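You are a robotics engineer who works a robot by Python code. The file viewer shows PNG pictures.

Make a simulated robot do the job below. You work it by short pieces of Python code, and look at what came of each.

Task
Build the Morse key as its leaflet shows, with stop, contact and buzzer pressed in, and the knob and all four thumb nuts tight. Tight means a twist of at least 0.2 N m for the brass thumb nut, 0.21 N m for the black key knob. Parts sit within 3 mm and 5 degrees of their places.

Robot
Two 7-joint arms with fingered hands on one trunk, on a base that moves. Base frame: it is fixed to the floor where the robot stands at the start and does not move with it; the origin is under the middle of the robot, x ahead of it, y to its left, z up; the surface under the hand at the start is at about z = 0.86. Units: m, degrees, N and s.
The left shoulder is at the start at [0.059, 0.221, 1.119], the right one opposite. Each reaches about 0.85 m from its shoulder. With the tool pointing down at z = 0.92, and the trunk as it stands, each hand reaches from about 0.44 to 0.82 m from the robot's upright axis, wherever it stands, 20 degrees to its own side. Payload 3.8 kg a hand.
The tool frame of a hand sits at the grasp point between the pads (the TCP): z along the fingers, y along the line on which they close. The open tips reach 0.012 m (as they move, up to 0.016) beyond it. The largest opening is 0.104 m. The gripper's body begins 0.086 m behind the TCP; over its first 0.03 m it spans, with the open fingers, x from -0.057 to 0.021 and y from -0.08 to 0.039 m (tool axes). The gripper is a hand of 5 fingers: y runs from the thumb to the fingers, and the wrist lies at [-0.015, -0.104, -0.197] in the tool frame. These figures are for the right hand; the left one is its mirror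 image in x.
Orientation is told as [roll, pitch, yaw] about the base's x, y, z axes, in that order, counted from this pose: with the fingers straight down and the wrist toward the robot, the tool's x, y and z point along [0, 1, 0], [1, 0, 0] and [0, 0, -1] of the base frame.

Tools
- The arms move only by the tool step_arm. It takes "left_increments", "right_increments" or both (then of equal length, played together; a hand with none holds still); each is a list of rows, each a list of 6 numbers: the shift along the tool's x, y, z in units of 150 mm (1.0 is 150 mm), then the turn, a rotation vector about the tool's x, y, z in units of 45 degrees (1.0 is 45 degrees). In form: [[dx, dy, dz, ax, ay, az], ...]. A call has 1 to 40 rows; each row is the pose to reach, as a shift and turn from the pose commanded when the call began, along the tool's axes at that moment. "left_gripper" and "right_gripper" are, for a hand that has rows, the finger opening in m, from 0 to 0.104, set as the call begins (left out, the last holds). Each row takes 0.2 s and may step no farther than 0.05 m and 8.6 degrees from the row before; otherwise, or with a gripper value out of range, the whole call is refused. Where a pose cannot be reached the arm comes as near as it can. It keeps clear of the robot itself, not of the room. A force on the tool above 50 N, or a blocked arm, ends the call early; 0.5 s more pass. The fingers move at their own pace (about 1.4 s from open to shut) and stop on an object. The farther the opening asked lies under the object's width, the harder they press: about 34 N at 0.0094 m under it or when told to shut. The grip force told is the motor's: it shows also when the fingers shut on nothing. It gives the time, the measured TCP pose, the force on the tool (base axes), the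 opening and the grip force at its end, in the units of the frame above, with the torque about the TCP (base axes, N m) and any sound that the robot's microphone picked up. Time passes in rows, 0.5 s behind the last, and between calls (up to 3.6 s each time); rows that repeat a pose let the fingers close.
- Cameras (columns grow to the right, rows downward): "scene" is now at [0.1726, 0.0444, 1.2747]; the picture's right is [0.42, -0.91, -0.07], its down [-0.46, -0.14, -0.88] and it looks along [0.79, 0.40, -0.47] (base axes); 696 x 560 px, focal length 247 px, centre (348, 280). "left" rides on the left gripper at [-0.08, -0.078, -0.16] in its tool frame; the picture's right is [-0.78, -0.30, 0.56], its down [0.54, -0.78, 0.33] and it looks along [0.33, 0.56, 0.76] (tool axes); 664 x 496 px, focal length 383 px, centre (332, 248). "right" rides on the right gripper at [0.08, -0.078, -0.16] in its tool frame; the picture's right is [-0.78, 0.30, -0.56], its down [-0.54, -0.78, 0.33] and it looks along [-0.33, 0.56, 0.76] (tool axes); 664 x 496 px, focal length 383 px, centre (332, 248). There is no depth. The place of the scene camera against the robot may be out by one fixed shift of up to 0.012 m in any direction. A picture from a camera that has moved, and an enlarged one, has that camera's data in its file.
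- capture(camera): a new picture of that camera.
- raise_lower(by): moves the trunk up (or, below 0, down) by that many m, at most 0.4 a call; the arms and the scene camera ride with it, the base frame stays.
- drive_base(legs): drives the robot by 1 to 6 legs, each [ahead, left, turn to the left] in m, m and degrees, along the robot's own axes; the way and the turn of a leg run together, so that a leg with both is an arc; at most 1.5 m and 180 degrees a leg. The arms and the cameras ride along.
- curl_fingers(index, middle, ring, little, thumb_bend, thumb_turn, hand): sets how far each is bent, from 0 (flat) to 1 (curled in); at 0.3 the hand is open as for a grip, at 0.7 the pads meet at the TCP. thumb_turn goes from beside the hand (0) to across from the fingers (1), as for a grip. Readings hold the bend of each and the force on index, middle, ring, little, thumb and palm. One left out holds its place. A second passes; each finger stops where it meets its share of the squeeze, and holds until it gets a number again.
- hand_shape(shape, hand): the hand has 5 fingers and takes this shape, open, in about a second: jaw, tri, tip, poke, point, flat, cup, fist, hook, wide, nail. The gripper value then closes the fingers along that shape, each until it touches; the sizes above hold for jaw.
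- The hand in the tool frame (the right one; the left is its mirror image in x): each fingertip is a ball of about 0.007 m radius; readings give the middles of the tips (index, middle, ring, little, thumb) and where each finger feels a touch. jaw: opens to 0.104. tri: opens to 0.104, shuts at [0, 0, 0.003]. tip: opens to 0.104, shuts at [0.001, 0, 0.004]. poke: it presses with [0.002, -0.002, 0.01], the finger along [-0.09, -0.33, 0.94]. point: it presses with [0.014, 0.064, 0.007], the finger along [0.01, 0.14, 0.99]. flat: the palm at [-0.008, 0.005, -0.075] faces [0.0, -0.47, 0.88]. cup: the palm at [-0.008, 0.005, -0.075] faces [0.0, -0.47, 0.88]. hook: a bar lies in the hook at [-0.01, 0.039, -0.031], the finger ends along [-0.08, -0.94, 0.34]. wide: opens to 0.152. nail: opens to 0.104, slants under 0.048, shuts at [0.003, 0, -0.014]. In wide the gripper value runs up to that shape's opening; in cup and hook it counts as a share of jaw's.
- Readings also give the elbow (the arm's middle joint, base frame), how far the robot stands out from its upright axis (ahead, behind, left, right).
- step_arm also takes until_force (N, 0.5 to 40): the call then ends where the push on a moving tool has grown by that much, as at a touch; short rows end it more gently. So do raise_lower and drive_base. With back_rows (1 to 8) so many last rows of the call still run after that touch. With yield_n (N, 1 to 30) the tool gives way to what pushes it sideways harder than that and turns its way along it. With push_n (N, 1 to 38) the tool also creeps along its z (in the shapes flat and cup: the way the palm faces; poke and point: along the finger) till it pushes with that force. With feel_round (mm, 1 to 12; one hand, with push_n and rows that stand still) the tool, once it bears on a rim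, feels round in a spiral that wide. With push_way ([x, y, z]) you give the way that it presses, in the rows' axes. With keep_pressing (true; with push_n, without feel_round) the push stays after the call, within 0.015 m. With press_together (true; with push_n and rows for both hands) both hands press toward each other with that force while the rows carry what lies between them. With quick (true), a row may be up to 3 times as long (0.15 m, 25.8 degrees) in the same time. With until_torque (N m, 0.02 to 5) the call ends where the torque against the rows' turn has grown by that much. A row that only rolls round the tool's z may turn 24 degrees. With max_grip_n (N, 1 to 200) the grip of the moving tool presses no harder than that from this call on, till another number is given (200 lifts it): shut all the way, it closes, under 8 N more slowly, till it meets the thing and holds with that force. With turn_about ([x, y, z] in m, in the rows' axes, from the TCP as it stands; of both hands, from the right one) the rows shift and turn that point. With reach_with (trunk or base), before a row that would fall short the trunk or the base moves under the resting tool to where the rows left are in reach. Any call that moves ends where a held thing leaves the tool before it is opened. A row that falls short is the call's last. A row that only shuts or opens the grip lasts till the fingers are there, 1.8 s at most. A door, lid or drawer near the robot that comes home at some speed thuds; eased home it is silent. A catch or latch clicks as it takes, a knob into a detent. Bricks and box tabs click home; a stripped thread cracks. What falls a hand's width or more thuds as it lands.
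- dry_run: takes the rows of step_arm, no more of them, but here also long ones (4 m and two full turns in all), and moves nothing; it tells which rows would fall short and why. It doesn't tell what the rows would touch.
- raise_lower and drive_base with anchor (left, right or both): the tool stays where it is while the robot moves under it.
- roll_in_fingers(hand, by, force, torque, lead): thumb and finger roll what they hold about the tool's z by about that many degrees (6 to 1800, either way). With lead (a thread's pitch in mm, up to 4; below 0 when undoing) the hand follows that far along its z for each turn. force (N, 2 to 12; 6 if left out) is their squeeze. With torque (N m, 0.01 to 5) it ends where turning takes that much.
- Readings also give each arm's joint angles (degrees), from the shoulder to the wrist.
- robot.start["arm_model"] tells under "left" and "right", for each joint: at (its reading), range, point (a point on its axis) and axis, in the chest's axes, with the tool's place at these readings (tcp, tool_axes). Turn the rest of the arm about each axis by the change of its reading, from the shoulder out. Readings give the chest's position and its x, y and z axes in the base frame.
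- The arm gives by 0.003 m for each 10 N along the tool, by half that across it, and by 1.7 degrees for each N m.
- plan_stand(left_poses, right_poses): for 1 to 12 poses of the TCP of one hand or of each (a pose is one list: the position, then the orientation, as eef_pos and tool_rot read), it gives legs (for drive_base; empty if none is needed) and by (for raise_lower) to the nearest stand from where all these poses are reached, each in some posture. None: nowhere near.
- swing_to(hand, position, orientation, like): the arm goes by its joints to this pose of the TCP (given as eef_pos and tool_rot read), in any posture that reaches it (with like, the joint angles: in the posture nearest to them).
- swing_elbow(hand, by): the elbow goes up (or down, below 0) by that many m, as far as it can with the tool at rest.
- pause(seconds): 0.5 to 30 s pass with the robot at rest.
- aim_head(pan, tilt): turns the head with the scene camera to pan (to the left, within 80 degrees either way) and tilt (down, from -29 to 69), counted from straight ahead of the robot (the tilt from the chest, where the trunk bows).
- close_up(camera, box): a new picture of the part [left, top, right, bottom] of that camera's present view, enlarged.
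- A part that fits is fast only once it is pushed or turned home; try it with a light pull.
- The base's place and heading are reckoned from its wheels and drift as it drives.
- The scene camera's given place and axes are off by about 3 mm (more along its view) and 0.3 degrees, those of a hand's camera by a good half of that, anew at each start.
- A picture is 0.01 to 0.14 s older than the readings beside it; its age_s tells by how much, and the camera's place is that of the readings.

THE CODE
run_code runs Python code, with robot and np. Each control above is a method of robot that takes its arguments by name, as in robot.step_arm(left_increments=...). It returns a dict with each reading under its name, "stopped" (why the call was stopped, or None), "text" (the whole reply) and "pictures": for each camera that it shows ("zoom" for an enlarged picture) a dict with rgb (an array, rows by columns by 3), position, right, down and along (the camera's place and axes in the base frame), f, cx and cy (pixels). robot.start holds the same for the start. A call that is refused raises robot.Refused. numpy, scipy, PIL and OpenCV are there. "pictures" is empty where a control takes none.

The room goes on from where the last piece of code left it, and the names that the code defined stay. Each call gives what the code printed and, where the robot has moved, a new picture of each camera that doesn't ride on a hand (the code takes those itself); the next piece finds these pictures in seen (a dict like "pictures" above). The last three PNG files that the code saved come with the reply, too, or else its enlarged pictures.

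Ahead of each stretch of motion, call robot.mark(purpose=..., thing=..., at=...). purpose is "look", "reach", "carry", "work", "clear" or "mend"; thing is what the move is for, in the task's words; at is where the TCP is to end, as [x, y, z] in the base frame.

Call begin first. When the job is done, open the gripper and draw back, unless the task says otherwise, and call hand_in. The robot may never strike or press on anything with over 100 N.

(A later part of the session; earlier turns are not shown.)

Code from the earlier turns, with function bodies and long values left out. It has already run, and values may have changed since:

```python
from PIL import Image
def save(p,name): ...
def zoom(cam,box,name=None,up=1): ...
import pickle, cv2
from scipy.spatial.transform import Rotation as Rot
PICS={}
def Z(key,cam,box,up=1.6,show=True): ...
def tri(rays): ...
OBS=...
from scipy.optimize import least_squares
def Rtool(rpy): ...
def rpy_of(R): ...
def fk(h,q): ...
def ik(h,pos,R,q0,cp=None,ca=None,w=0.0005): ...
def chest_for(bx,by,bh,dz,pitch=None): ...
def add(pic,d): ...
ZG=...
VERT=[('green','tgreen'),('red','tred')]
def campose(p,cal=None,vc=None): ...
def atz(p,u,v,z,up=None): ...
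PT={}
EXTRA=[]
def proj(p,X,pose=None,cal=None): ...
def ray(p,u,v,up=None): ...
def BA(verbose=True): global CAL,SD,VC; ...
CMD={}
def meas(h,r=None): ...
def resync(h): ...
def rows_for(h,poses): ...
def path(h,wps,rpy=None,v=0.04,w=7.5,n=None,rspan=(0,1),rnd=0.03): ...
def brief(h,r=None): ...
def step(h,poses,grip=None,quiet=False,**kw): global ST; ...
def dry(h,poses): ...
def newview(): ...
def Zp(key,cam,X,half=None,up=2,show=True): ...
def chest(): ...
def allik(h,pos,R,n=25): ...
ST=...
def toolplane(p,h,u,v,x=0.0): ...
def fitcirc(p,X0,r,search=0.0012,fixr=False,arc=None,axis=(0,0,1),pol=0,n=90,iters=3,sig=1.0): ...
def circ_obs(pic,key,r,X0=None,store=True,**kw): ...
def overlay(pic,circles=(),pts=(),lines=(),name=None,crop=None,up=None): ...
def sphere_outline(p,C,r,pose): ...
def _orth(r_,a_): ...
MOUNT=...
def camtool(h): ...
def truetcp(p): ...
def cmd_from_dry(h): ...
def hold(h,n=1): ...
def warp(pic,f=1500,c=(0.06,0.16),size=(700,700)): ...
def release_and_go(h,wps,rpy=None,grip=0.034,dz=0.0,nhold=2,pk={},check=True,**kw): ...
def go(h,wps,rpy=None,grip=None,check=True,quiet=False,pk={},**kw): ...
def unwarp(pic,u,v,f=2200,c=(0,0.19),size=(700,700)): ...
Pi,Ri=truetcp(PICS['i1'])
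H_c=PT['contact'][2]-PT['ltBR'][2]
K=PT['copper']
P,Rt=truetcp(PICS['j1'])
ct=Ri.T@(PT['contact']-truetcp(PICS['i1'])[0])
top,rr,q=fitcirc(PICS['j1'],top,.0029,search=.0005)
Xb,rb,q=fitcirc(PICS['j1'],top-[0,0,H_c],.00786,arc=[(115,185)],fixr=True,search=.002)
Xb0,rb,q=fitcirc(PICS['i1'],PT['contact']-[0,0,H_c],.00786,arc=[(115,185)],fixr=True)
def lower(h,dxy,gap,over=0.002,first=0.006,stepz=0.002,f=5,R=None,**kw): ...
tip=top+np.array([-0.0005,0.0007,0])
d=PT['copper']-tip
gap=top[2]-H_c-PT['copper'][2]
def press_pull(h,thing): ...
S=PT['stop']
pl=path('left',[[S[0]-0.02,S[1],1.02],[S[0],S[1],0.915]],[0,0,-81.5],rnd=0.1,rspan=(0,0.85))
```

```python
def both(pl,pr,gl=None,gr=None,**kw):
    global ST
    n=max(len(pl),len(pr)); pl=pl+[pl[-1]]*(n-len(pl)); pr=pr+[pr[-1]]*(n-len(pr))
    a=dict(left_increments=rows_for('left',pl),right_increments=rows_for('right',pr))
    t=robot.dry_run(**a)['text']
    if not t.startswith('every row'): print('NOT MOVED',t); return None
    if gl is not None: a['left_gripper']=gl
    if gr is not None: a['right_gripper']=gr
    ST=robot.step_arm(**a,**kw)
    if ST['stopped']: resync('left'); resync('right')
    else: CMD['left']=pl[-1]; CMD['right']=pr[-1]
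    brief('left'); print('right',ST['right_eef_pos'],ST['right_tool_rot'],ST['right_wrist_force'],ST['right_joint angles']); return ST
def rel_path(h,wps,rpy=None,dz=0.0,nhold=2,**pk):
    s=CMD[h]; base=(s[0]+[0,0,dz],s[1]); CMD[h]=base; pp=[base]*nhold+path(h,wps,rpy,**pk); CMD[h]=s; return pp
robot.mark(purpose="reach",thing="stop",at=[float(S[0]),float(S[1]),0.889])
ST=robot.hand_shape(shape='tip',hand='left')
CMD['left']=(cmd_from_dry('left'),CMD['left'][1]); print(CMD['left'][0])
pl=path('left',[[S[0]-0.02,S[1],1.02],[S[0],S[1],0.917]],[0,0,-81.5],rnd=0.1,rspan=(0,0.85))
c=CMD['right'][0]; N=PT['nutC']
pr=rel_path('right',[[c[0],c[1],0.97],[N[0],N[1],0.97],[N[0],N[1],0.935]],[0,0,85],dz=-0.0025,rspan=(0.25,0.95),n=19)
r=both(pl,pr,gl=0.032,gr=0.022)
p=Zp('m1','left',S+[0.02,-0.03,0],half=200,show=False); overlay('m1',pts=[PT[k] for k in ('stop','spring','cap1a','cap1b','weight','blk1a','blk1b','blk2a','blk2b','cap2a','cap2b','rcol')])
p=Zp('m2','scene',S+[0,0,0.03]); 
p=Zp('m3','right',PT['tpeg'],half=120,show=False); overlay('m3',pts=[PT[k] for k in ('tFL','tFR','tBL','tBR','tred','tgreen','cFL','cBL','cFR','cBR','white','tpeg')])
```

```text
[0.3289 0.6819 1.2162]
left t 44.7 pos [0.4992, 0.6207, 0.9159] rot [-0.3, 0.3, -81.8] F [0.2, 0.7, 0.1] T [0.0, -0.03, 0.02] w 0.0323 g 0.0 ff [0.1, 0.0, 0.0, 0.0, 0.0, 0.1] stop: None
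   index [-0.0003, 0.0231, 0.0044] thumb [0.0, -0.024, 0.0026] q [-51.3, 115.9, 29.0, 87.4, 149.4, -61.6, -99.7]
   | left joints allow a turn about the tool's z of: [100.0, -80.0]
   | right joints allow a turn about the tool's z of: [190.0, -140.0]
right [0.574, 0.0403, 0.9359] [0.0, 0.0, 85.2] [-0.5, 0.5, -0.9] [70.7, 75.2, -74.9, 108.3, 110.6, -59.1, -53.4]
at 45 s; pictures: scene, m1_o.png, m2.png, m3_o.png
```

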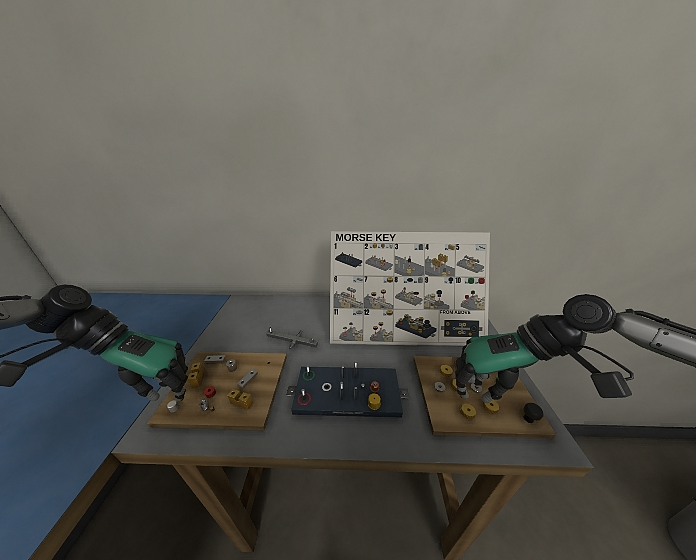

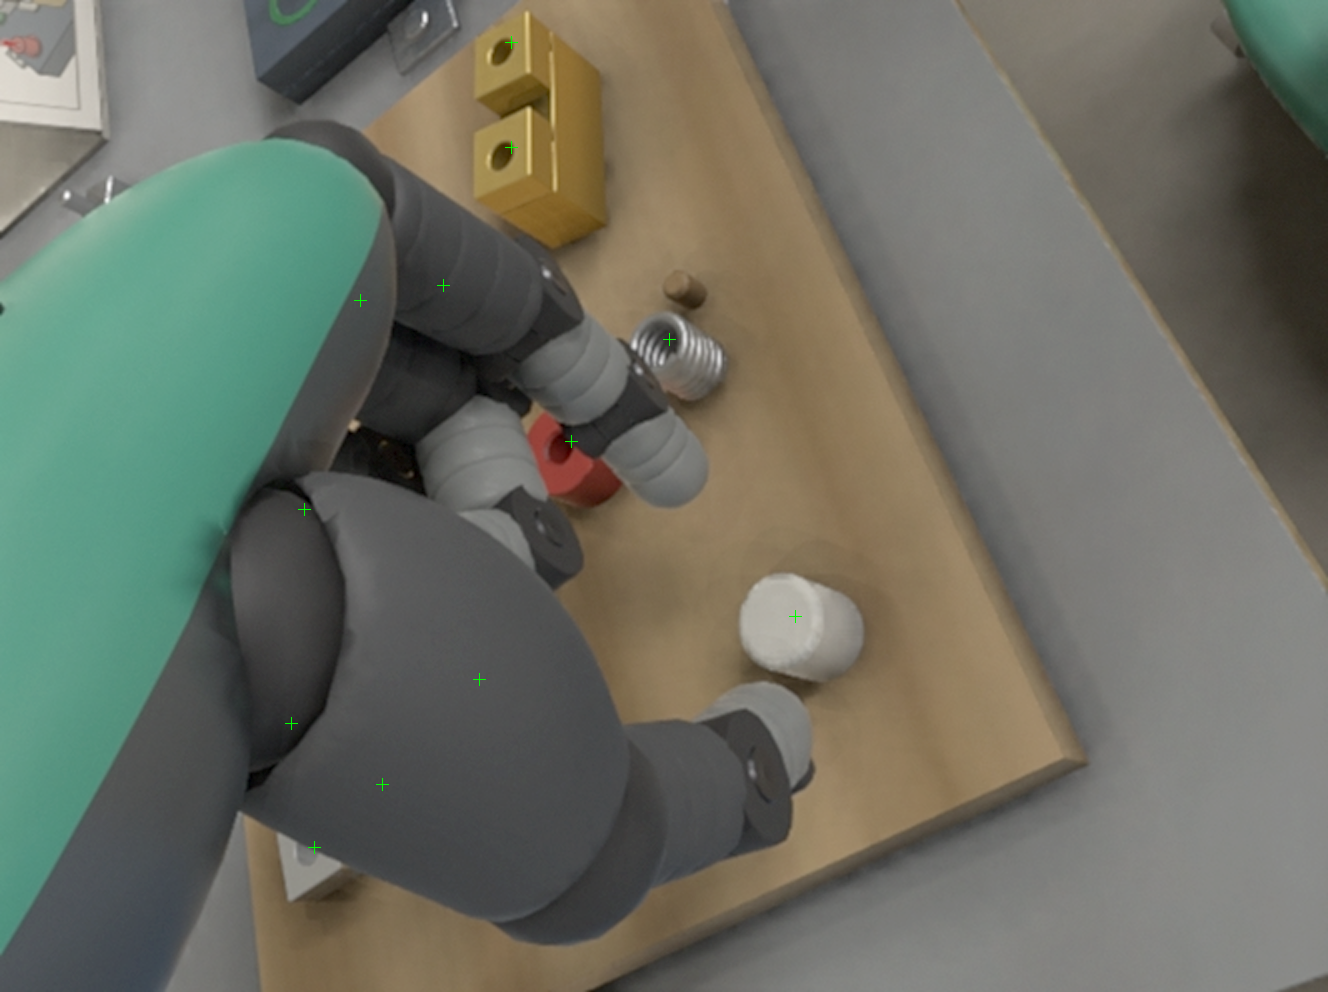

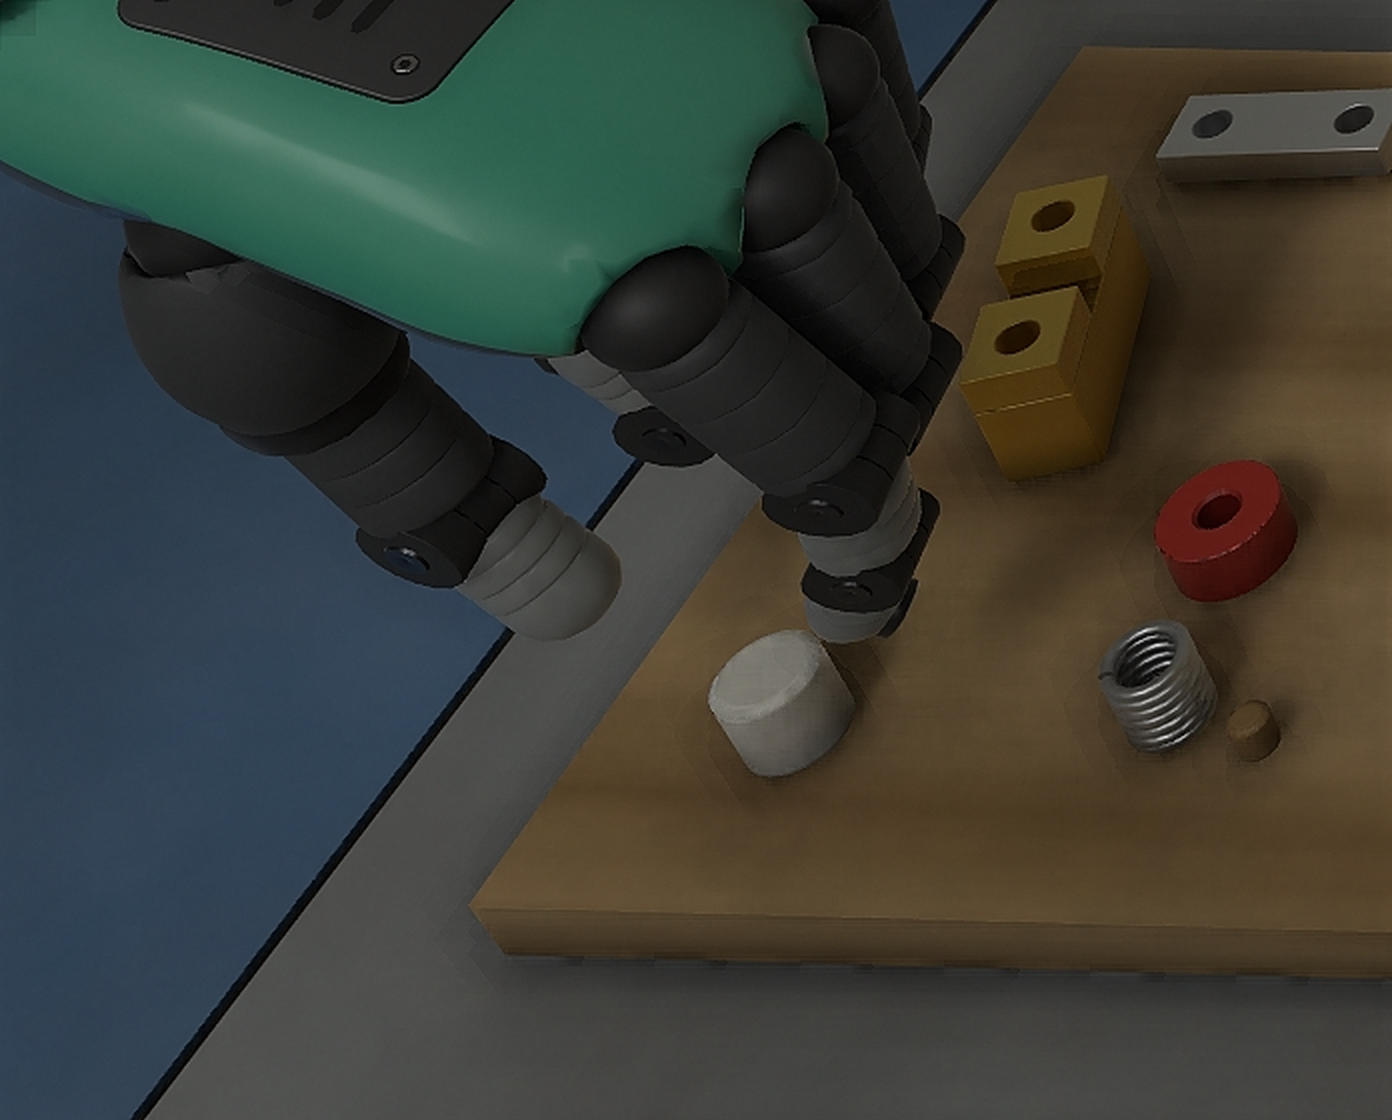

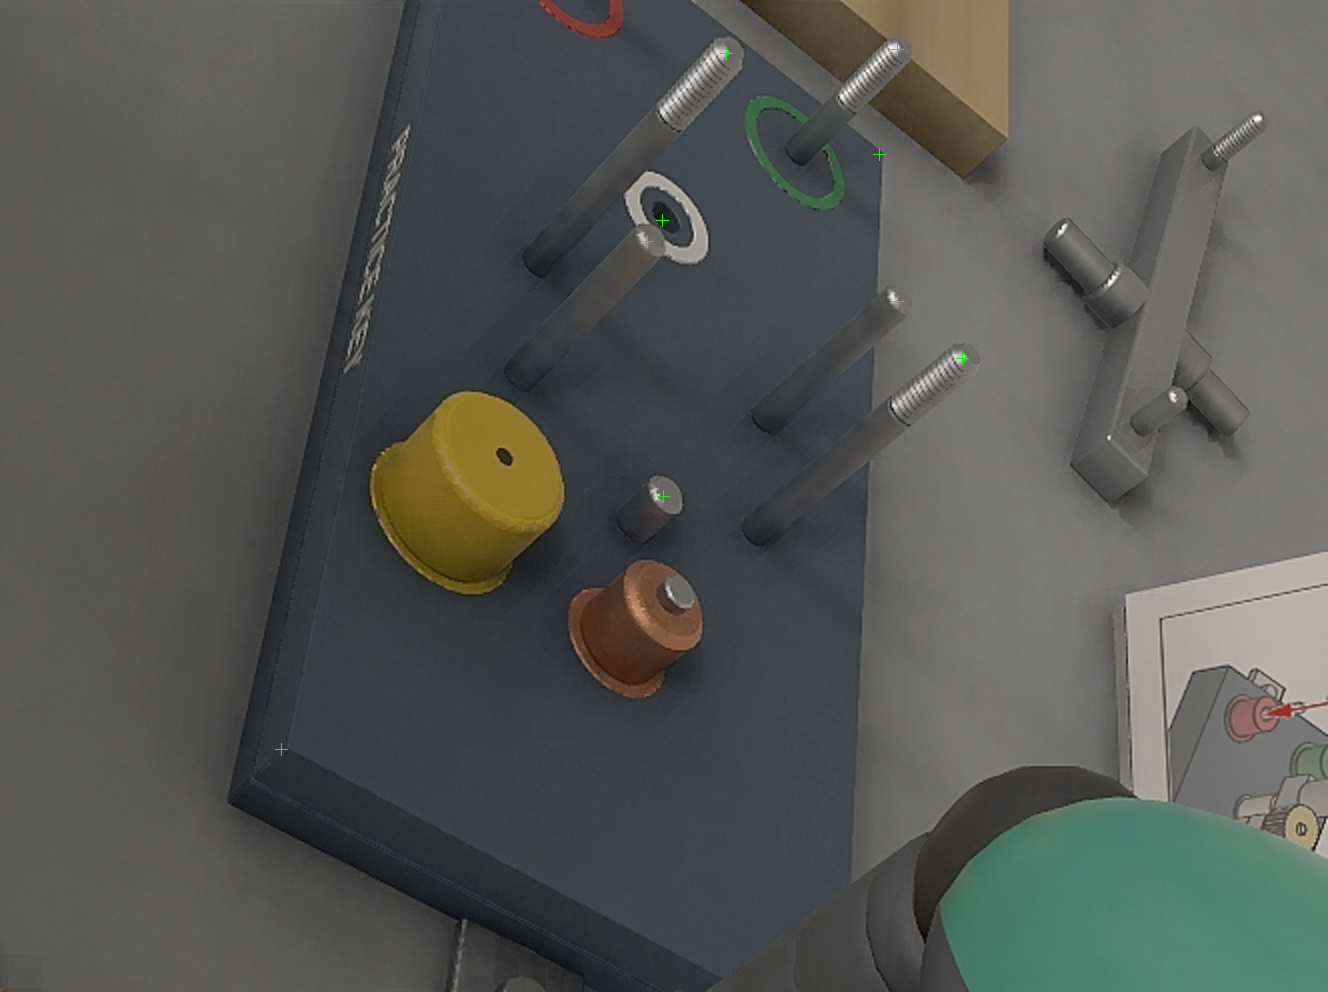

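```python
add('m1',{'stop':(779,625),'blk1a':(500,156),'blk1b':(499,51),'rcol':(560,449),'ltFL':(1064,755)})
add('m2',{'stop':(763,672),'blk2a':(1017,337),'blk2b':(1053,216),'cap2a':(1211,124),'cap2b':(1353,119),'rcol':(1217,509),'ltFL':(469,905),'ltBL':(1084,46),'spring':(1143,653)})
add('m3',{'tFL':(730,51),'tFR':(650,238),'tBL':(899,298),'tBR':(967,355),'tpeg':(666,494),'tgreen':(901,49),'cBL':(883,150),'cFR':(284,747),'white':(667,218),'buzz2':(504,456),'contact2':(680,593),'ltBR':(1008,140),'levT':(1259,120),'levP':(1179,397)})
add('h3',{'buzz2':(700,503),'tpeg':(562,341),'tFR':(475,377),'tFL':(307,313),'copper':(705,379),'cFR':(1040,669)}); add('j1',{'contact2x':(0,0)}); del OBS['contact2x']
VERT+= [('buzz2','yellow'),('contact2','copper')]; ZG['board'].append('dummy'); ZG['board'].remove('dummy')
PT.pop('ltFL',None)
BA()
S=PT['stop']; zt=PT['ltFL'][2]
P,Rt=truetcp(PICS['m1']); off=P-CMD['left'][0]; print(S,zt,'off',off,Rt.T@(S-P),rpy_of(Rt))
p=Zp('m4','left',S+[0,0,0.01],half=100,show=False); ft=np.array(ST['left_fingertips'])
overlay('m4',circles=[(S-[0,0,.001],.009),(np.r_[S[:2],zt],.009)],lines=[sphere_outline(p,P+Rt@ft[i],0.0075,campose(p)) for i in (0,4)],crop=(300,50,1000,950))
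overlay('m2',lines=[sphere_outline(PICS['m2'],P+Rt@ft[i],0.0075,campose(PICS['m2'])) for i in (0,4)],crop=(400,400,1000,850))
W=PT['white']; dry('left',path('left',[[S[0],S[1],0.98],[W[0],W[1],0.98],[W[0],W[1],0.89]]))
```

```text
chi2 200.5 n 717 par 309
scene [1.3 0.2 2.1] [-0.01  0.14  0.05] sd [1.8 2.6 2.5] intr [0.0005 0.0024] [0.0023 0.0017]
left [ 0.3 -1.3 -0.4] [ 0.13 -0.23  0.16] sd [1.1 1.  1.6] intr [-0.002  -0.0041] [0.0036 0.0023]
right [-0.6 -0.7  0.3] [ 0.15 -0.07  0.02] sd [1.  0.9 1.4] intr [-0.0002 -0.0001] [0.0028 0.0022]
shift [ 5.5 -1.5 -2.4] ep0 [ 0.0023  0.0039 -0.0012]
big: [('f3', 'leafBL', 0.57), ('l2_lt', 'spring', 0.52), ('l_board', 'leafBL', 0.58), ('l_lt', 'stop', 0.52), ('l_lt', 'cap1b', 0.63), ('l_lt', 'ltFR', 0.86), ('l_lt', 'ltBR', 0.72), ('l_lt', 'levT', 1.08), ('l_lt', 'levP', 0.83), ('s2_lever', 'levP', 0.6), ('s_lt', 'levT', 0.59)]
[0.4996 0.6211 0.8916] 0.8754497190755851 off [ 0.0028 -0.0027 -0.0007] [-0.0011 -0.0023  0.0247] [ -0.1642   0.2447 -81.8219]
left hand would fall short: row 13, 14, 15, 16 (row 13: joint 1, 2 at its end (1 is at the shoulder); short by 0.029 m and 0.0 degrees; another posture of the arm reaches the last pose; with reach_with the robot looks for a place from which the rows are in reach)
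left fingertips at the last pose, as now bent (base frame): [[0.593, 0.305, 0.886], [0.597, 0.332, 0.938], [0.614, 0.338, 0.945], [0.624, 0.341, 0.952], [0.586, 0.352, 0.887]]
at 45 s; pictures: scene, m4_o.png, m2_o.png
```

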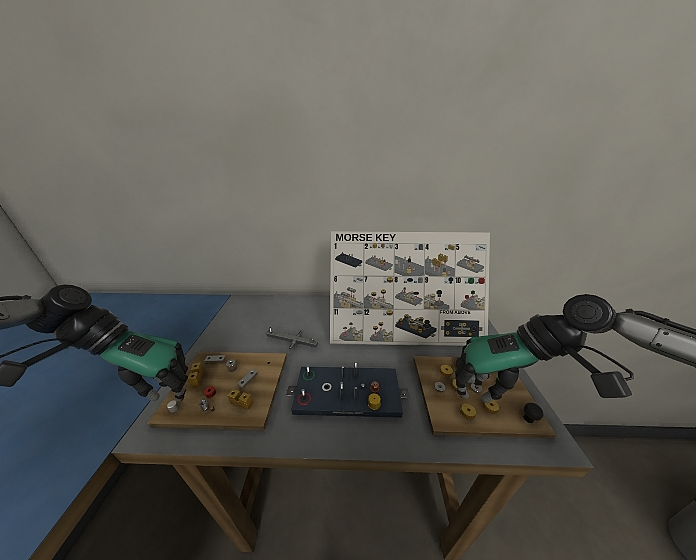

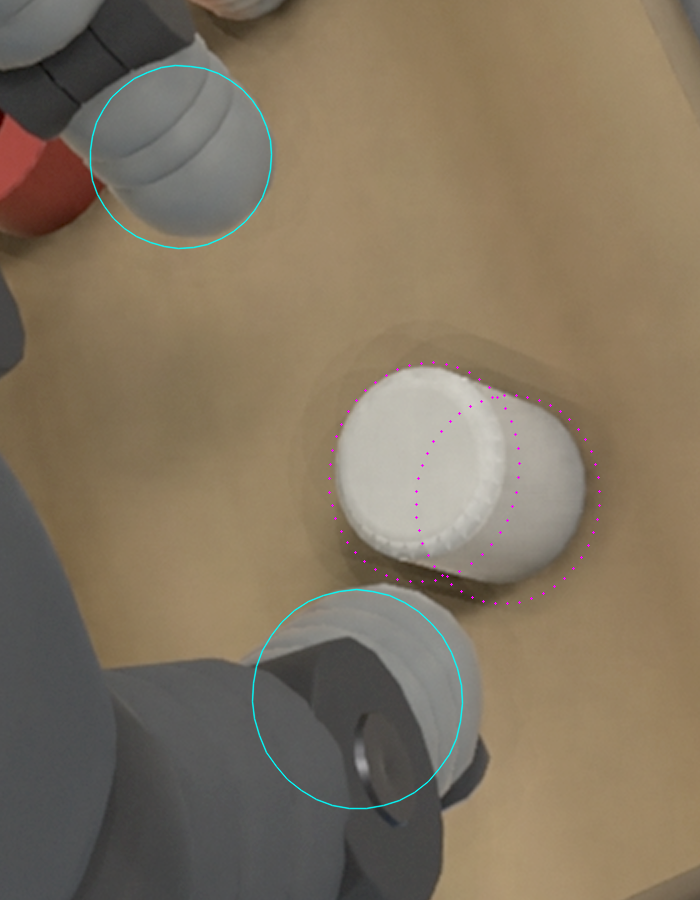

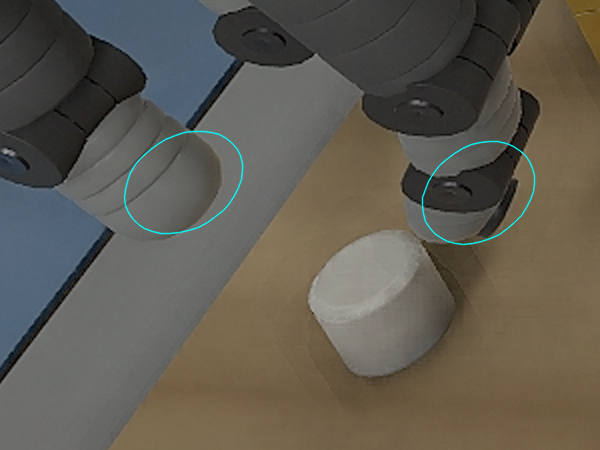

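```python
a=warp('h2',1800,(0.05,0.2),(600,800)); b=warp('m4',1800,(-0.05,0.2),(600,800))[:,::-1]
ea=cv2.Canny(cv2.GaussianBlur(a,(0,0),1.2),15,40); bb=np.ascontiguousarray(b).copy(); bb[ea>0]=(255,0,0)
Image.fromarray(np.hstack([a,bb])).save('cmp.png')
print(ST['left_elbow'],ST['right_elbow'])
cp,ca=chest(); q=np.array(ST['left_joint angles']); pos,R=CMD['left']
def ik_el(h,pos,R,q0,zel):
    cp,ca=chest(); pc=ca.T@(np.array(pos)-cp); Rc_=ca.T@R
    def f(q):
        p,Rq,pts=fk(h,q); return np.r_[(p-pc)*100,Rot.from_matrix(Rq@Rc_.T).as_rotvec()*20,((cp+ca@pts[3])[2]-zel)*50]
    s=least_squares(f,q0); return s.x,np.linalg.norm(s.fun)
z0=(cp+ca@fk('left',q)[2][3])[2]
for z in np.arange(z0,z0-0.26,-0.02):
    q,e=ik_el('left',pos,R,q,z); print(round(z,3),np.round(q),round(e,3),cp+ca@fk('left',q)[2][3])
```

```text
[0.2049, 0.7091, 1.2623] [0.3174, -0.2594, 1.1712]
1.262 [ -51.  116.   29.   87.  150.  -62. -100.] 0.0 [0.2042 0.7093 1.2622]
1.242 [-58. 112.  40.  87. 143. -64. -96.] 0.0 [0.1946 0.7157 1.2422]
1.222 [-68. 109.  54.  87. 137. -67. -93.] 0.0 [0.1868 0.7198 1.2222]
1.202 [-82. 106.  71.  87. 131. -70. -90.] 0.0 [0.1805 0.7218 1.2022]
1.182 [-98. 106.  90.  87. 125. -73. -87.] 0.0 [0.1756 0.722  1.1822]
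1.162 [-113.  107.  110.   87.  120.  -76.  -85.] 0.0 [0.1721 0.7205 1.1622]
1.142 [-126.  109.  126.   87.  115.  -80.  -83.] 0.0 [0.1698 0.7172 1.1422]
1.122 [-136.  112.  140.   87.  110.  -84.  -81.] 0.0 [0.1689 0.7121 1.1222]
1.102 [-143.  115.  150.   87.  105.  -88.  -80.] 0.0 [0.1694 0.7052 1.1022]
1.082 [-147.  120.  159.   87.  100.  -92.  -79.] 0.0 [0.1715 0.6962 1.0822]
1.062 [-150.  125.  166.   87.   95.  -96.  -79.] 0.0 [0.1754 0.6847 1.0622]
1.042 [-152.  130.  173.   87.   89. -101.  -78.] 0.0 [0.1815 0.6704 1.0422]
1.022 [-152.  136.  179.   87.   82. -107.  -79.] 0.0 [0.1907 0.652  1.0222]
at 45 s; pictures: cmp.png
```

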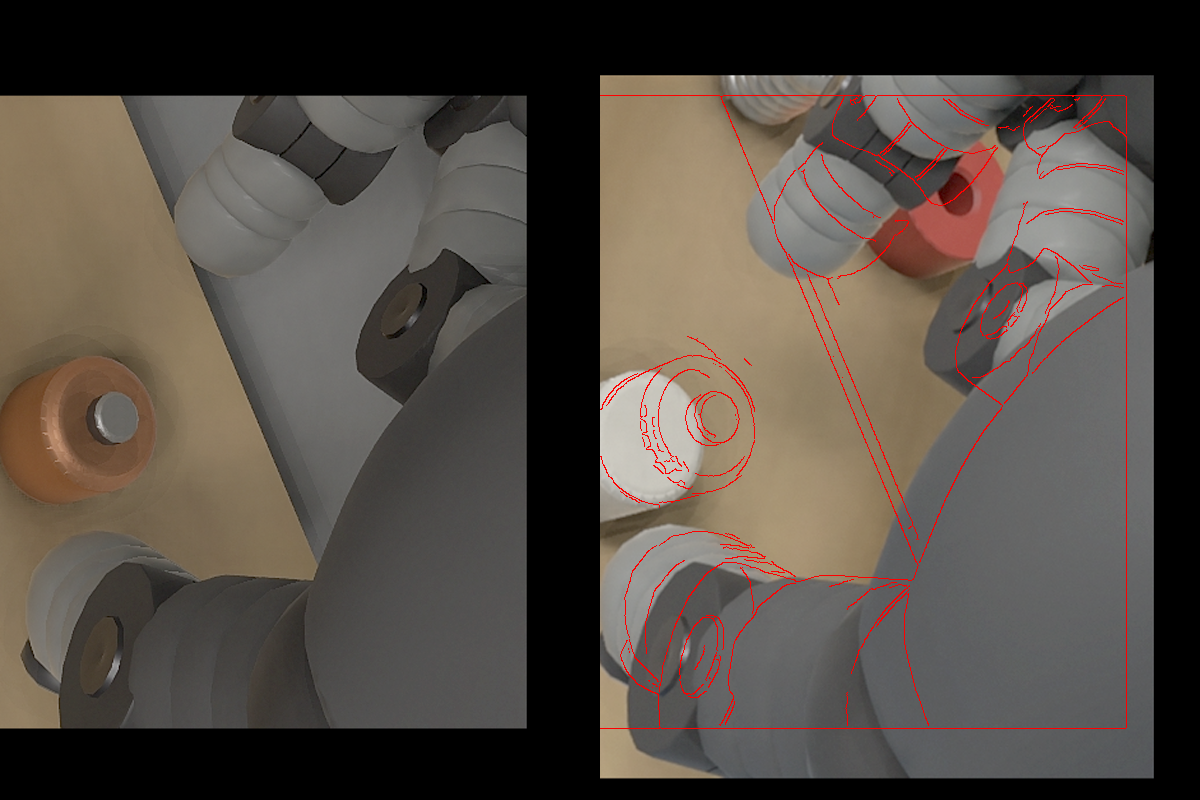

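```python
def _mirror(get,cal,vc):
    out=[]
    for h in ('left','right'):
        o,R=MOUNT[h]; c=cal[h]; o2=o+R@c[:3]; R2=R@Rot.from_rotvec(c[3:]).as_matrix(); Y=R2.T@(np.array([0,0,0.004])-o2); n=Y[:2]/Y[2]; n=n*(1+cal['i'+h][0]+cal['i'+h][1]*(n@n)); out.append(n*([-1,1] if h=='left' else [1,1]))
    return (out[0]-out[1]-np.array([-26,-4])/1800)/0.0015
EXTRA[:]=[_mirror]
X,rr,q=circ_obs('m4','stop',.0078,X0=S-[0,0,.001],arc=[(-80,120)],store=False)
X2,rr,q=fitcirc(PICS['m4'],np.r_[S[:2],zt],.008,arc=[(60,230)]); print(X2,rr,q)
BA()
S=PT['stop']; zt=PT['ltFL'][2]
P,Rt=truetcp(PICS['m1']); off=P-CMD['left'][0]; print(S,zt,'off',off,Rt.T@(S-P),rpy_of(Rt))
for k,X in (('f4',None),('j1',None)):
    P_,R_=truetcp(PICS[k]); uv=(769,447) if k=='f4' else (823,435); zz=-0.0029 if k=='f4' else -0.004
    print(k,R_.T@(atz(PICS[k],*uv,P_[2]-zz)-P_))
qa,e,m=ik('left',[S[0],S[1],0.99],Rtool([0,0,-81.5]),np.array(ST['left_joint angles']),*chest()); qa,_=ik_el('left',[S[0],S[1],0.99],Rtool([0,0,-81.5]),np.array(ST['left_joint angles']),1.28); print(np.round(qa))
qb,e,m=ik('left',[W[0],W[1],0.98],Rtool([0,0,-81.5]),np.array([70,50,-75,108,90,-60,-30.]),*chest()); print(np.round(qb),m)
for s in np.linspace(0,1,11):
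    p,R,pts=fk('left',qa+(qb-qa)*s); p=cp+ca@p; R=ca@R; print(round(s,1),p,np.round(rpy_of(R)),cp+ca@pts[3])
```

```text
m4 stop r 8.03 q 0.72 moved [ 0.18 -0.81] [718.1 512.2]
[0.4998 0.6202 0.8754] 0.007938077085810211 0.8333333333333334
chi2 203.8 n 719 par 309
scene [1.5 0.2 2.4] [-0.02  0.16  0.07] sd [1.8 2.6 2.4] intr [0.0007 0.0027] [0.0023 0.0017]
left [-0.4 -0.7 -0.5] [ 0.14 -0.2   0.18] sd [1.  0.8 1.6] intr [-0.001  -0.0035] [0.0034 0.0023]
right [-1.2 -1.   0.4] [ 0.13 -0.07  0.03] sd [0.9 0.7 1.4] intr [-0.0001 -0.0002] [0.0028 0.0022]
shift [ 5.1 -0.7 -2.5] ep0 [ 0.0021  0.0037 -0.0013]
big: [('f3', 'leafBL', 0.58), ('l2_lt', 'spring', 0.53), ('l_board', 'leafBL', 0.57), ('l_lt', 'stop', 0.52), ('l_lt', 'cap1b', 0.63), ('l_lt', 'ltFR', 0.86), ('l_lt', 'ltBR', 0.72), ('l_lt', 'levT', 1.12), ('l_lt', 'levP', 0.85), ('s2_lever', 'levP', 0.6), ('s_lt', 'levT', 0.59)]
[0.4996 0.6216 0.8912] 0.8750687674863682 off [ 0.0019 -0.0025 -0.0011] [-0.0002 -0.0024  0.0247] [ -0.1756   0.2495 -81.8191]
f4 [ 0.0014 -0.001  -0.0029]
j1 [ 0.0006  0.0001 -0.004 ]
[-40. 114.  28.  89. 147. -69. -93.]
[ 75.  37. -68.  91.  99. -71. -43.] 43.50832835727849
0.0 [0.4996 0.6216 0.9899] [  0.  -0. -82.] [0.1834 0.7112 1.28  ]
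0.1 [0.4769 0.6702 0.989 ] [ -0.   0. -72.] [0.1436 0.7219 1.2658]
0.2 [0.4577 0.6945 0.9756] [ -1.  -1. -64.] [0.1139 0.7279 1.2391]
0.3 [0.4495 0.6947 0.9539] [ -4.  -4. -58.] [0.0983 0.7295 1.2041]
0.4 [0.4559 0.6726 0.9308] [ -7.  -7. -55.] [0.0987 0.7268 1.166 ]
0.5 [0.4755 0.6319 0.9136] [-10. -10. -55.] [0.1153 0.7201 1.1304]
0.6 [0.5037 0.5771 0.9074] [-11. -12. -58.] [0.1462 0.7092 1.1027]
0.7 [0.5338 0.5136 0.9137] [-11. -12. -62.] [0.1877 0.6943 1.0871]
0.8 [0.5601 0.4473 0.9309] [ -9. -11. -69.] [0.235  0.6751 1.0863]
0.9 [0.579  0.3837 0.9545] [ -6.  -7. -75.] [0.2827 0.6517 1.1012]
1.0 [0.5907 0.3281 0.98  ] [  0.  -0. -81.] [0.3255 0.6241 1.1308]
at 45 s; pictures: none, as the robot has not moved
```

```python
X,rr,q=fitcirc(PICS['m4'],S-[0,0.0008,.001],.008,arc=[(-80,120)],fixr=True); X2,rr,q2=fitcirc(PICS['m4'],np.r_[S[:2],zt],.008,arc=[(60,230)],fixr=True); print(X,X2,q,q2)
Sx=(X+X2)[:2]/2
GRIPPT={'right':np.array([0.0008,-0.0005,0]),'left':np.array([-0.0008,-0.0005,0])}
tgt=np.r_[Sx,zt+0.0135]-Rt@GRIPPT['left']-off; print(tgt)
r=go('left',[tgt],pk=dict(v=0.012),grip=0.027,until_force=4,quiet=True); print(r['stopped'],r['left_wrist_force'])
p=Zp('n1','left',S,half=100,show=False)
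r=step('left',hold('left'),grip=0.0,max_grip_n=20)
p=Zp('n2','left',S,half=100,show=False)
a=warp('n1',2200,(0,0.19)); b=warp('n2',2200,(0,0.19)); Image.fromarray(np.hstack([a,b])).save('cmp.png')
```

```text
[0.4998 0.6208 0.8902] [0.4998 0.6207 0.8751] 0.7 0.8095238095238095
[0.4988 0.6228 0.8897]
None [0.0, -0.6, -0.2]
left t 47.3 pos [0.4985, 0.6228, 0.8886] rot [-0.3, 0.2, -81.8] F [0.5, -1.5, -0.5] T [-0.05, -0.01, 0.02] w 0.0116 g 20.2 ff [17.9, 0.0, 0.0, 0.0, 16.3, 0.0] stop: None
   index [-0.0009, 0.0121, 0.0041] thumb [-0.0008, -0.0116, 0.0023] q [-57.1, 117.1, 30.5, 85.0, 151.2, -59.5, -103.1]
   | left_mean force: [0.22, -0.78, 0.16]
   | left_touch: [[-0.0014, 0.0093, 0.0039], -, -, -, [-0.0005, -0.0063, 0.0023]]
   | right_mean force: [-0.05, 0.11, 0.25]
   | left joints allow a turn about the tool's z of: [100.0, -80.0]
at 47 s; pictures: scene, cmp.png
```

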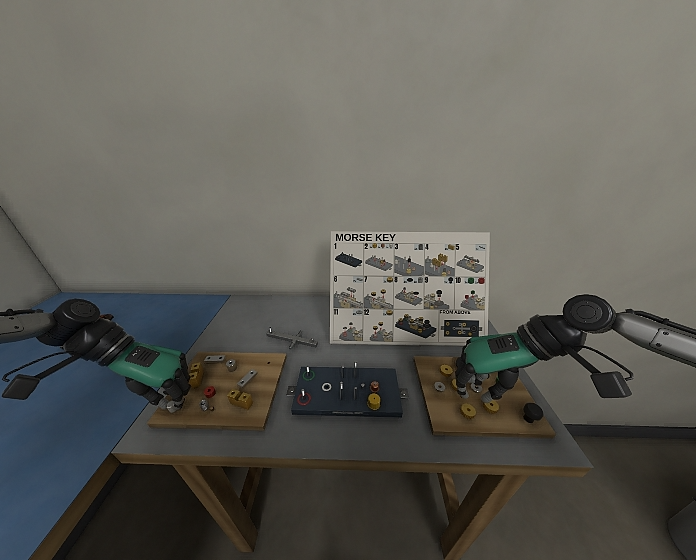

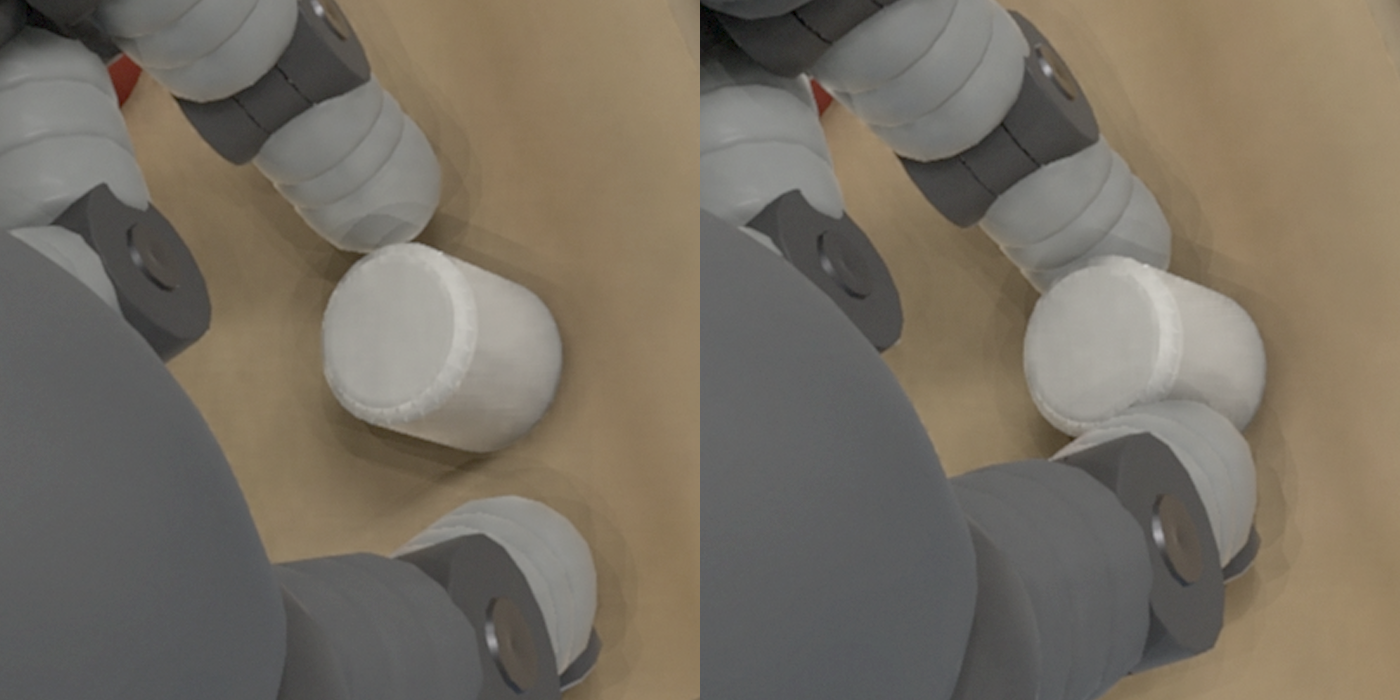

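```python
robot.mark(purpose="carry",thing="stop",at=[float(W[0]),float(W[1]),0.892])
c=CMD['left'][0]
r=go('left',[[c[0],c[1],0.94],[c[0]+0.005,c[1]-0.02,1.02]],pk=dict(v=0.045))
cp,ca=chest(); qa=np.array(ST['left_joint angles']); best=[]
for zend in (0.99,1.02):
  q=np.array([75,37,-68,91,99,-71,-43.])
  for zel in np.arange(1.08,1.32,0.03):
    q,e=ik_el('left',[W[0],W[1],zend],Rtool([0,0,-81.5]),q,zel)
    Ps=np.array([cp+ca@fk('left',qa+(q-qa)*s)[0] for s in np.linspace(0,1,21)])
    print(zend,round(zel,2),np.round(q),round(e,3),'minz',Ps[:,2].min().round(3),Ps[Ps[:,2].argmin()][:2])
```

```text
left t 48.8 pos [0.5039, 0.6017, 1.0191] rot [-0.2, 0.3, -81.8] F [-0.3, -0.2, 0.3] T [-0.02, 0.01, 0.01] w 0.01 g 19.9 ff [19.0, 0.0, 0.1, 0.1, 19.0, 0.0] stop: None
   index [-0.0017, 0.0121, 0.0048] thumb [0.0008, -0.0118, 0.002] q [-35.7, 115.6, 28.0, 91.5, 147.7, -70.2, -88.6]
   | left_touch: [[-0.0014, 0.0076, 0.004], -, -, -, [0.0006, -0.0084, 0.0025]]
   | left joints allow a turn about the tool's z of: [110.0, -80.0]
0.99 1.08 [ 62.  30. -48.  91.  86. -84. -42.] 0.0 minz 0.915 [0.5069 0.5598]
0.99 1.11 [ 70.  34. -59.  91.  93. -77. -42.] 0.0 minz 0.923 [0.516  0.5523]
0.99 1.14 [ 77.  37. -70.  91. 100. -71. -42.] 0.0 minz 0.93 [0.5108 0.5729]
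0.99 1.17 [ 85.  39. -80.  91. 107. -66. -44.] 0.0 minz 0.936 [0.5202 0.561 ]
0.99 1.2 [ 94.  40. -92.  91. 115. -60. -46.] 0.0 minz 0.942 [0.5298 0.5453]
0.99 1.23 [ 102.   39. -103.   91.  123.  -55.  -50.] 0.0 minz 0.946 [0.5257 0.5587]
0.99 1.26 [ 110.   37. -113.   91.  133.  -50.  -54.] 0.0 minz 0.951 [0.5215 0.5702]
0.99 1.29 [ 118.   33. -124.   91.  144.  -46.  -61.] 0.0 minz 0.956 [0.5317 0.5446]
1.02 1.08 [ 63.  27. -43.  91.  84. -90. -40.] 0.0 minz 0.93 [0.4926 0.5883]
1.02 1.11 [ 69.  32. -54.  91.  92. -83. -40.] 0.0 minz 0.939 [0.5019 0.5822]
1.02 1.14 [ 77.  36. -64.  91.  99. -76. -40.] 0.0 minz 0.946 [0.511  0.5745]
1.02 1.17 [ 85.  38. -75.  91. 106. -70. -42.] 0.0 minz 0.953 [0.5201 0.5643]
1.02 1.2 [ 93.  40. -86.  91. 113. -65. -44.] 0.0 minz 0.957 [0.5152 0.5812]
1.02 1.23 [101.  39. -97.  91. 121. -60. -47.] 0.0 minz 0.962 [0.5247 0.5656]
1.02 1.26 [ 110.   38. -108.   91.  130.  -55.  -51.] 0.0 minz 0.966 [0.52   0.5782]
1.02 1.29 [ 118.   35. -119.   91.  140.  -50.  -56.] 0.0 minz 0.97 [0.5298 0.5558]
at 49 s; pictures: scene
```

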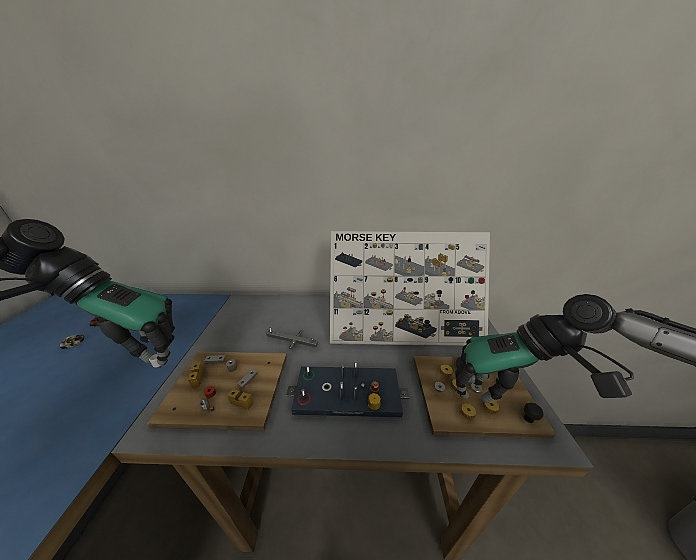

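```python
q,e=ik_el('left',[W[0],W[1],1.0],Rtool([0,0,-81.5]),np.array([102,39,-103,91,123,-55,-50.]),1.24)
try:
    ST=robot.swing_to(hand='left',position=[float(W[0]),float(W[1]),1.0],orientation=[0,0,-81.5],like=[float(x) for x in q]); brief('left')
    CMD['left']=(np.array([W[0],W[1],1.0]),Rtool([0,0,-81.5])); print(cmd_from_dry('left'),CMD['left'][0])
    p=Zp('o0','left',W,half=170,show=False); p=Zp('o00','right',np.r_[W[:2],0.985],show=False); p=Zp('o01','scene',np.r_[W[:2],1.02])
    if not ST['stopped']:
        r=go('left',[[W[0],W[1],0.913]],pk=dict(v=0.03))
        p=Zp('o1','left',W+[0,0,0.015],half=100,show=False); overlay('o1',circles=[(PT['white'],.01)])
        p=Zp('o2','scene',W,show=False); p=Zp('o3','right',W+[0,0,0.015],show=False)
        overlay('o2',crop=(350,250,1050,800),circles=[(PT['white'],.01)]); 
except robot.Refused as e: print('refused',e)
```

```text
refused it found no way there; nothing moved
at 49 s; pictures: scene
```

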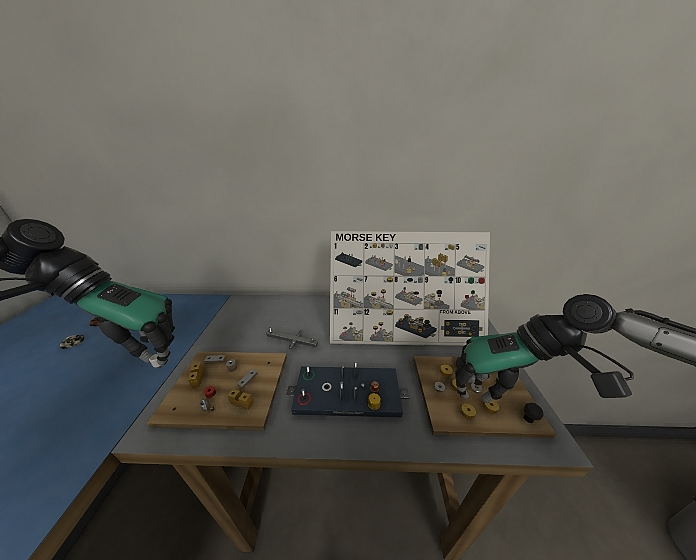

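```python
opts=[]
for (x,y,z) in ((W[0],W[1],0.975),(W[0],W[1],0.99),(0.57,0.40,0.99),(0.55,0.47,0.99),(0.53,0.53,1.0)):
  q=np.array([102,39,-103,91,123,-55,-50.])
  for zel in (1.22,1.25,1.28):
    q,e=ik_el('left',[x,y,z],Rtool([0,0,-81.5]),q,zel)
    Ps=np.array([cp+ca@fk('left',qa+(q-qa)*s)[0] for s in np.linspace(0,1,21)]); a,b=Ps[0],Ps[-1]; u=(b-a)/np.linalg.norm(b-a)
    t=np.clip((Ps-a)@u,0,np.linalg.norm(b-a)); dev=np.linalg.norm(Ps-a-np.outer(t,u),axis=1).max()
    print((round(x,3),round(y,3),z),zel,np.round(q),round(e,3),'minz',Ps[:,2].min().round(3),'sink',(z-Ps[:,2].min()).round(3),'dev',dev.round(3)); opts.append(((x,y,z),q.copy(),Ps[:,2].min()))
```

```text
(np.float64(0.591), np.float64(0.328), 0.975) 1.22 [ 100.   39. -102.   91.  121.  -54.  -50.] 0.0 minz 0.936 sink 0.039 dev 0.091
(np.float64(0.591), np.float64(0.328), 0.975) 1.25 [ 108.   37. -113.   91.  131.  -49.  -54.] 0.0 minz 0.941 sink 0.034 dev 0.086
(np.float64(0.591), np.float64(0.328), 0.975) 1.28 [ 115.   34. -123.   91.  142.  -45.  -61.] 0.0 minz 0.947 sink 0.028 dev 0.08
(np.float64(0.591), np.float64(0.328), 0.99) 1.22 [ 99.  39. -99.  91. 120. -57. -48.] 0.0 minz 0.944 sink 0.046 dev 0.089
(np.float64(0.591), np.float64(0.328), 0.99) 1.25 [ 108.   38. -110.   91.  129.  -52.  -53.] 0.0 minz 0.949 sink 0.041 dev 0.085
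(np.float64(0.591), np.float64(0.328), 0.99) 1.28 [ 115.   35. -120.   91.  140.  -47.  -58.] 0.0 minz 0.954 sink 0.036 dev 0.079
(0.57, 0.4, 0.99) 1.22 [ 100.   50. -100.   95.  123.  -60.  -55.] 0.0 minz 0.956 sink 0.034 dev 0.088
(0.57, 0.4, 0.99) 1.25 [ 110.   49. -113.   95.  131.  -55.  -60.] 0.0 minz 0.958 sink 0.032 dev 0.084
(0.57, 0.4, 0.99) 1.28 [ 119.   45. -125.   95.  141.  -51.  -65.] 0.0 minz 0.96 sink 0.03 dev 0.08
(0.55, 0.47, 0.99) 1.22 [ 102.   60. -102.   96.  126.  -64.  -64.] 0.0 minz 0.964 sink 0.026 dev 0.093
(0.55, 0.47, 0.99) 1.25 [ 114.   58. -117.   96.  134.  -60.  -68.] 0.0 minz 0.963 sink 0.027 dev 0.09
(0.55, 0.47, 0.99) 1.28 [ 124.   54. -131.   96.  143.  -56.  -73.] 0.0 minz 0.962 sink 0.028 dev 0.086
(0.53, 0.53, 1.0) 1.22 [ 104.   68. -102.   95.  128.  -70.  -70.] 0.0 minz 0.976 sink 0.024 dev 0.101
(0.53, 0.53, 1.0) 1.25 [ 119.   65. -121.   95.  135.  -66.  -74.] 0.0 minz 0.972 sink 0.028 dev 0.099
(0.53, 0.53, 1.0) 1.28 [ 130.   61. -137.   95.  144.  -62.  -79.] 0.0 minz 0.967 sink 0.033 dev 0.094
at 49 s; pictures: none, as the robot has not moved
```

```python
for i in (1,7,10):
    pos,q,mz=opts[i]
    try:
        ST=robot.swing_to(hand='left',position=[float(x) for x in pos],orientation=[0,0,-81.5],like=[float(x) for x in q]); brief('left')
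        CMD['left']=(np.array(pos),Rtool([0,0,-81.5])); print(i,cmd_from_dry('left'),CMD['left'][0]); break
    except robot.Refused as e: print(i,'refused',e)
```

```text
left t 53.7 pos [0.5918, 0.3285, 0.9763] rot [0.3, 0.2, -81.4] F [-0.1, 0.3, -0.3] T [0.01, 0.01, -0.01] w 0.0099 g 20.3 ff [19.6, 0.0, 0.1, 0.1, 19.6, 0.1] stop: None
   index [-0.0013, 0.0122, 0.0036] thumb [-0.0003, -0.0115, 0.0026] q [104.7, 38.1, -107.7, 91.5, 125.7, -51.4, -51.1]
   | left_touch: [[-0.0017, 0.0081, 0.0043], -, -, -, [0.0001, -0.0083, 0.0013]]
1 [0.5907 0.3284 0.9751] [0.5907 0.3281 0.975 ]
at 54 s; pictures: scene
```

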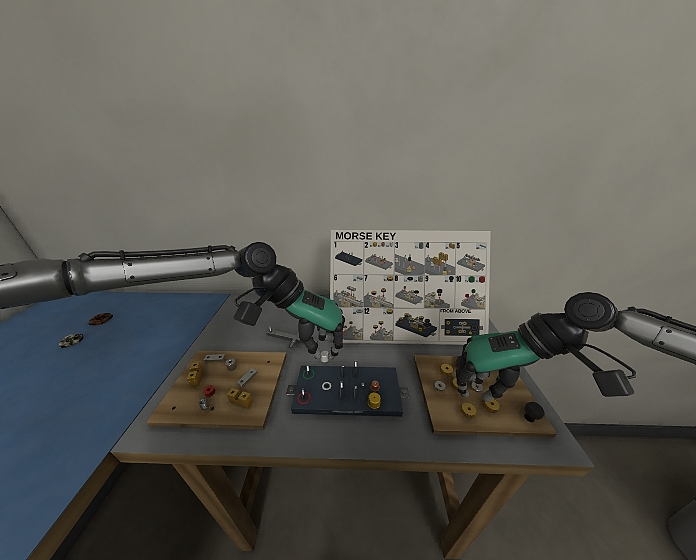

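```python
p=Zp('o0','left',W,half=170,show=False); p=Zp('o00','right',np.r_[W[:2],0.985],show=False); p=Zp('o01','scene',np.r_[W[:2],0.99],show=False)
overlay('o01',crop=(350,150,1100,800)); overlay('o00')
r=go('left',[[W[0],W[1],0.913]],pk=dict(v=0.03))
p=Zp('o1','left',W+[0,0,0.015],half=130,show=False); overlay('o1',circles=[(PT['white'],.01),(PT['red'],.0135)],pts=[PT[k] for k in ('tFL','tFR','tBL','tBR','tred','tgreen','tpeg','buzz2','contact2')])
p=Zp('o2','scene',W,show=False); p=Zp('o3','right',W+[0,0,0.015],show=False)
```

```text
left t 54.8 pos [0.5892, 0.3287, 0.9126] rot [0.2, 0.2, -81.4] F [0.7, 0.3, 0.2] T [-0.04, -0.02, 0.0] w 0.0099 g 20.1 ff [19.7, 0.0, 0.0, 0.0, 19.8, 0.0] stop: None
   index [-0.0013, 0.0122, 0.0036] thumb [-0.0003, -0.0115, 0.0026] q [97.6, 36.8, -109.0, 89.1, 123.1, -46.5, -54.6]
   | left_touch: [[-0.0006, 0.008, 0.004], -, -, -, [0.0004, -0.0082, 0.002]]
   | left joints allow a turn about the tool's z of: [130.0, -30.0]
Traceback (most recent call last):
  File "code50", line 5, in <module>
    p=Zp('o1','left',W+[0,0,0.015],half=130,show=False); overlay('o1',circles=[(PT['white'],.01),(PT['red'],.0135)],pts=[PT[k] for k in ('tFL','tFR','tBL','tBR','tred','tgreen','tpeg','buzz2','contact2')])
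                                                                                                                         ~~^^^
KeyError: 'contact2'
at 55 s; pictures: scene, o01_o.png, o00_o.png
```

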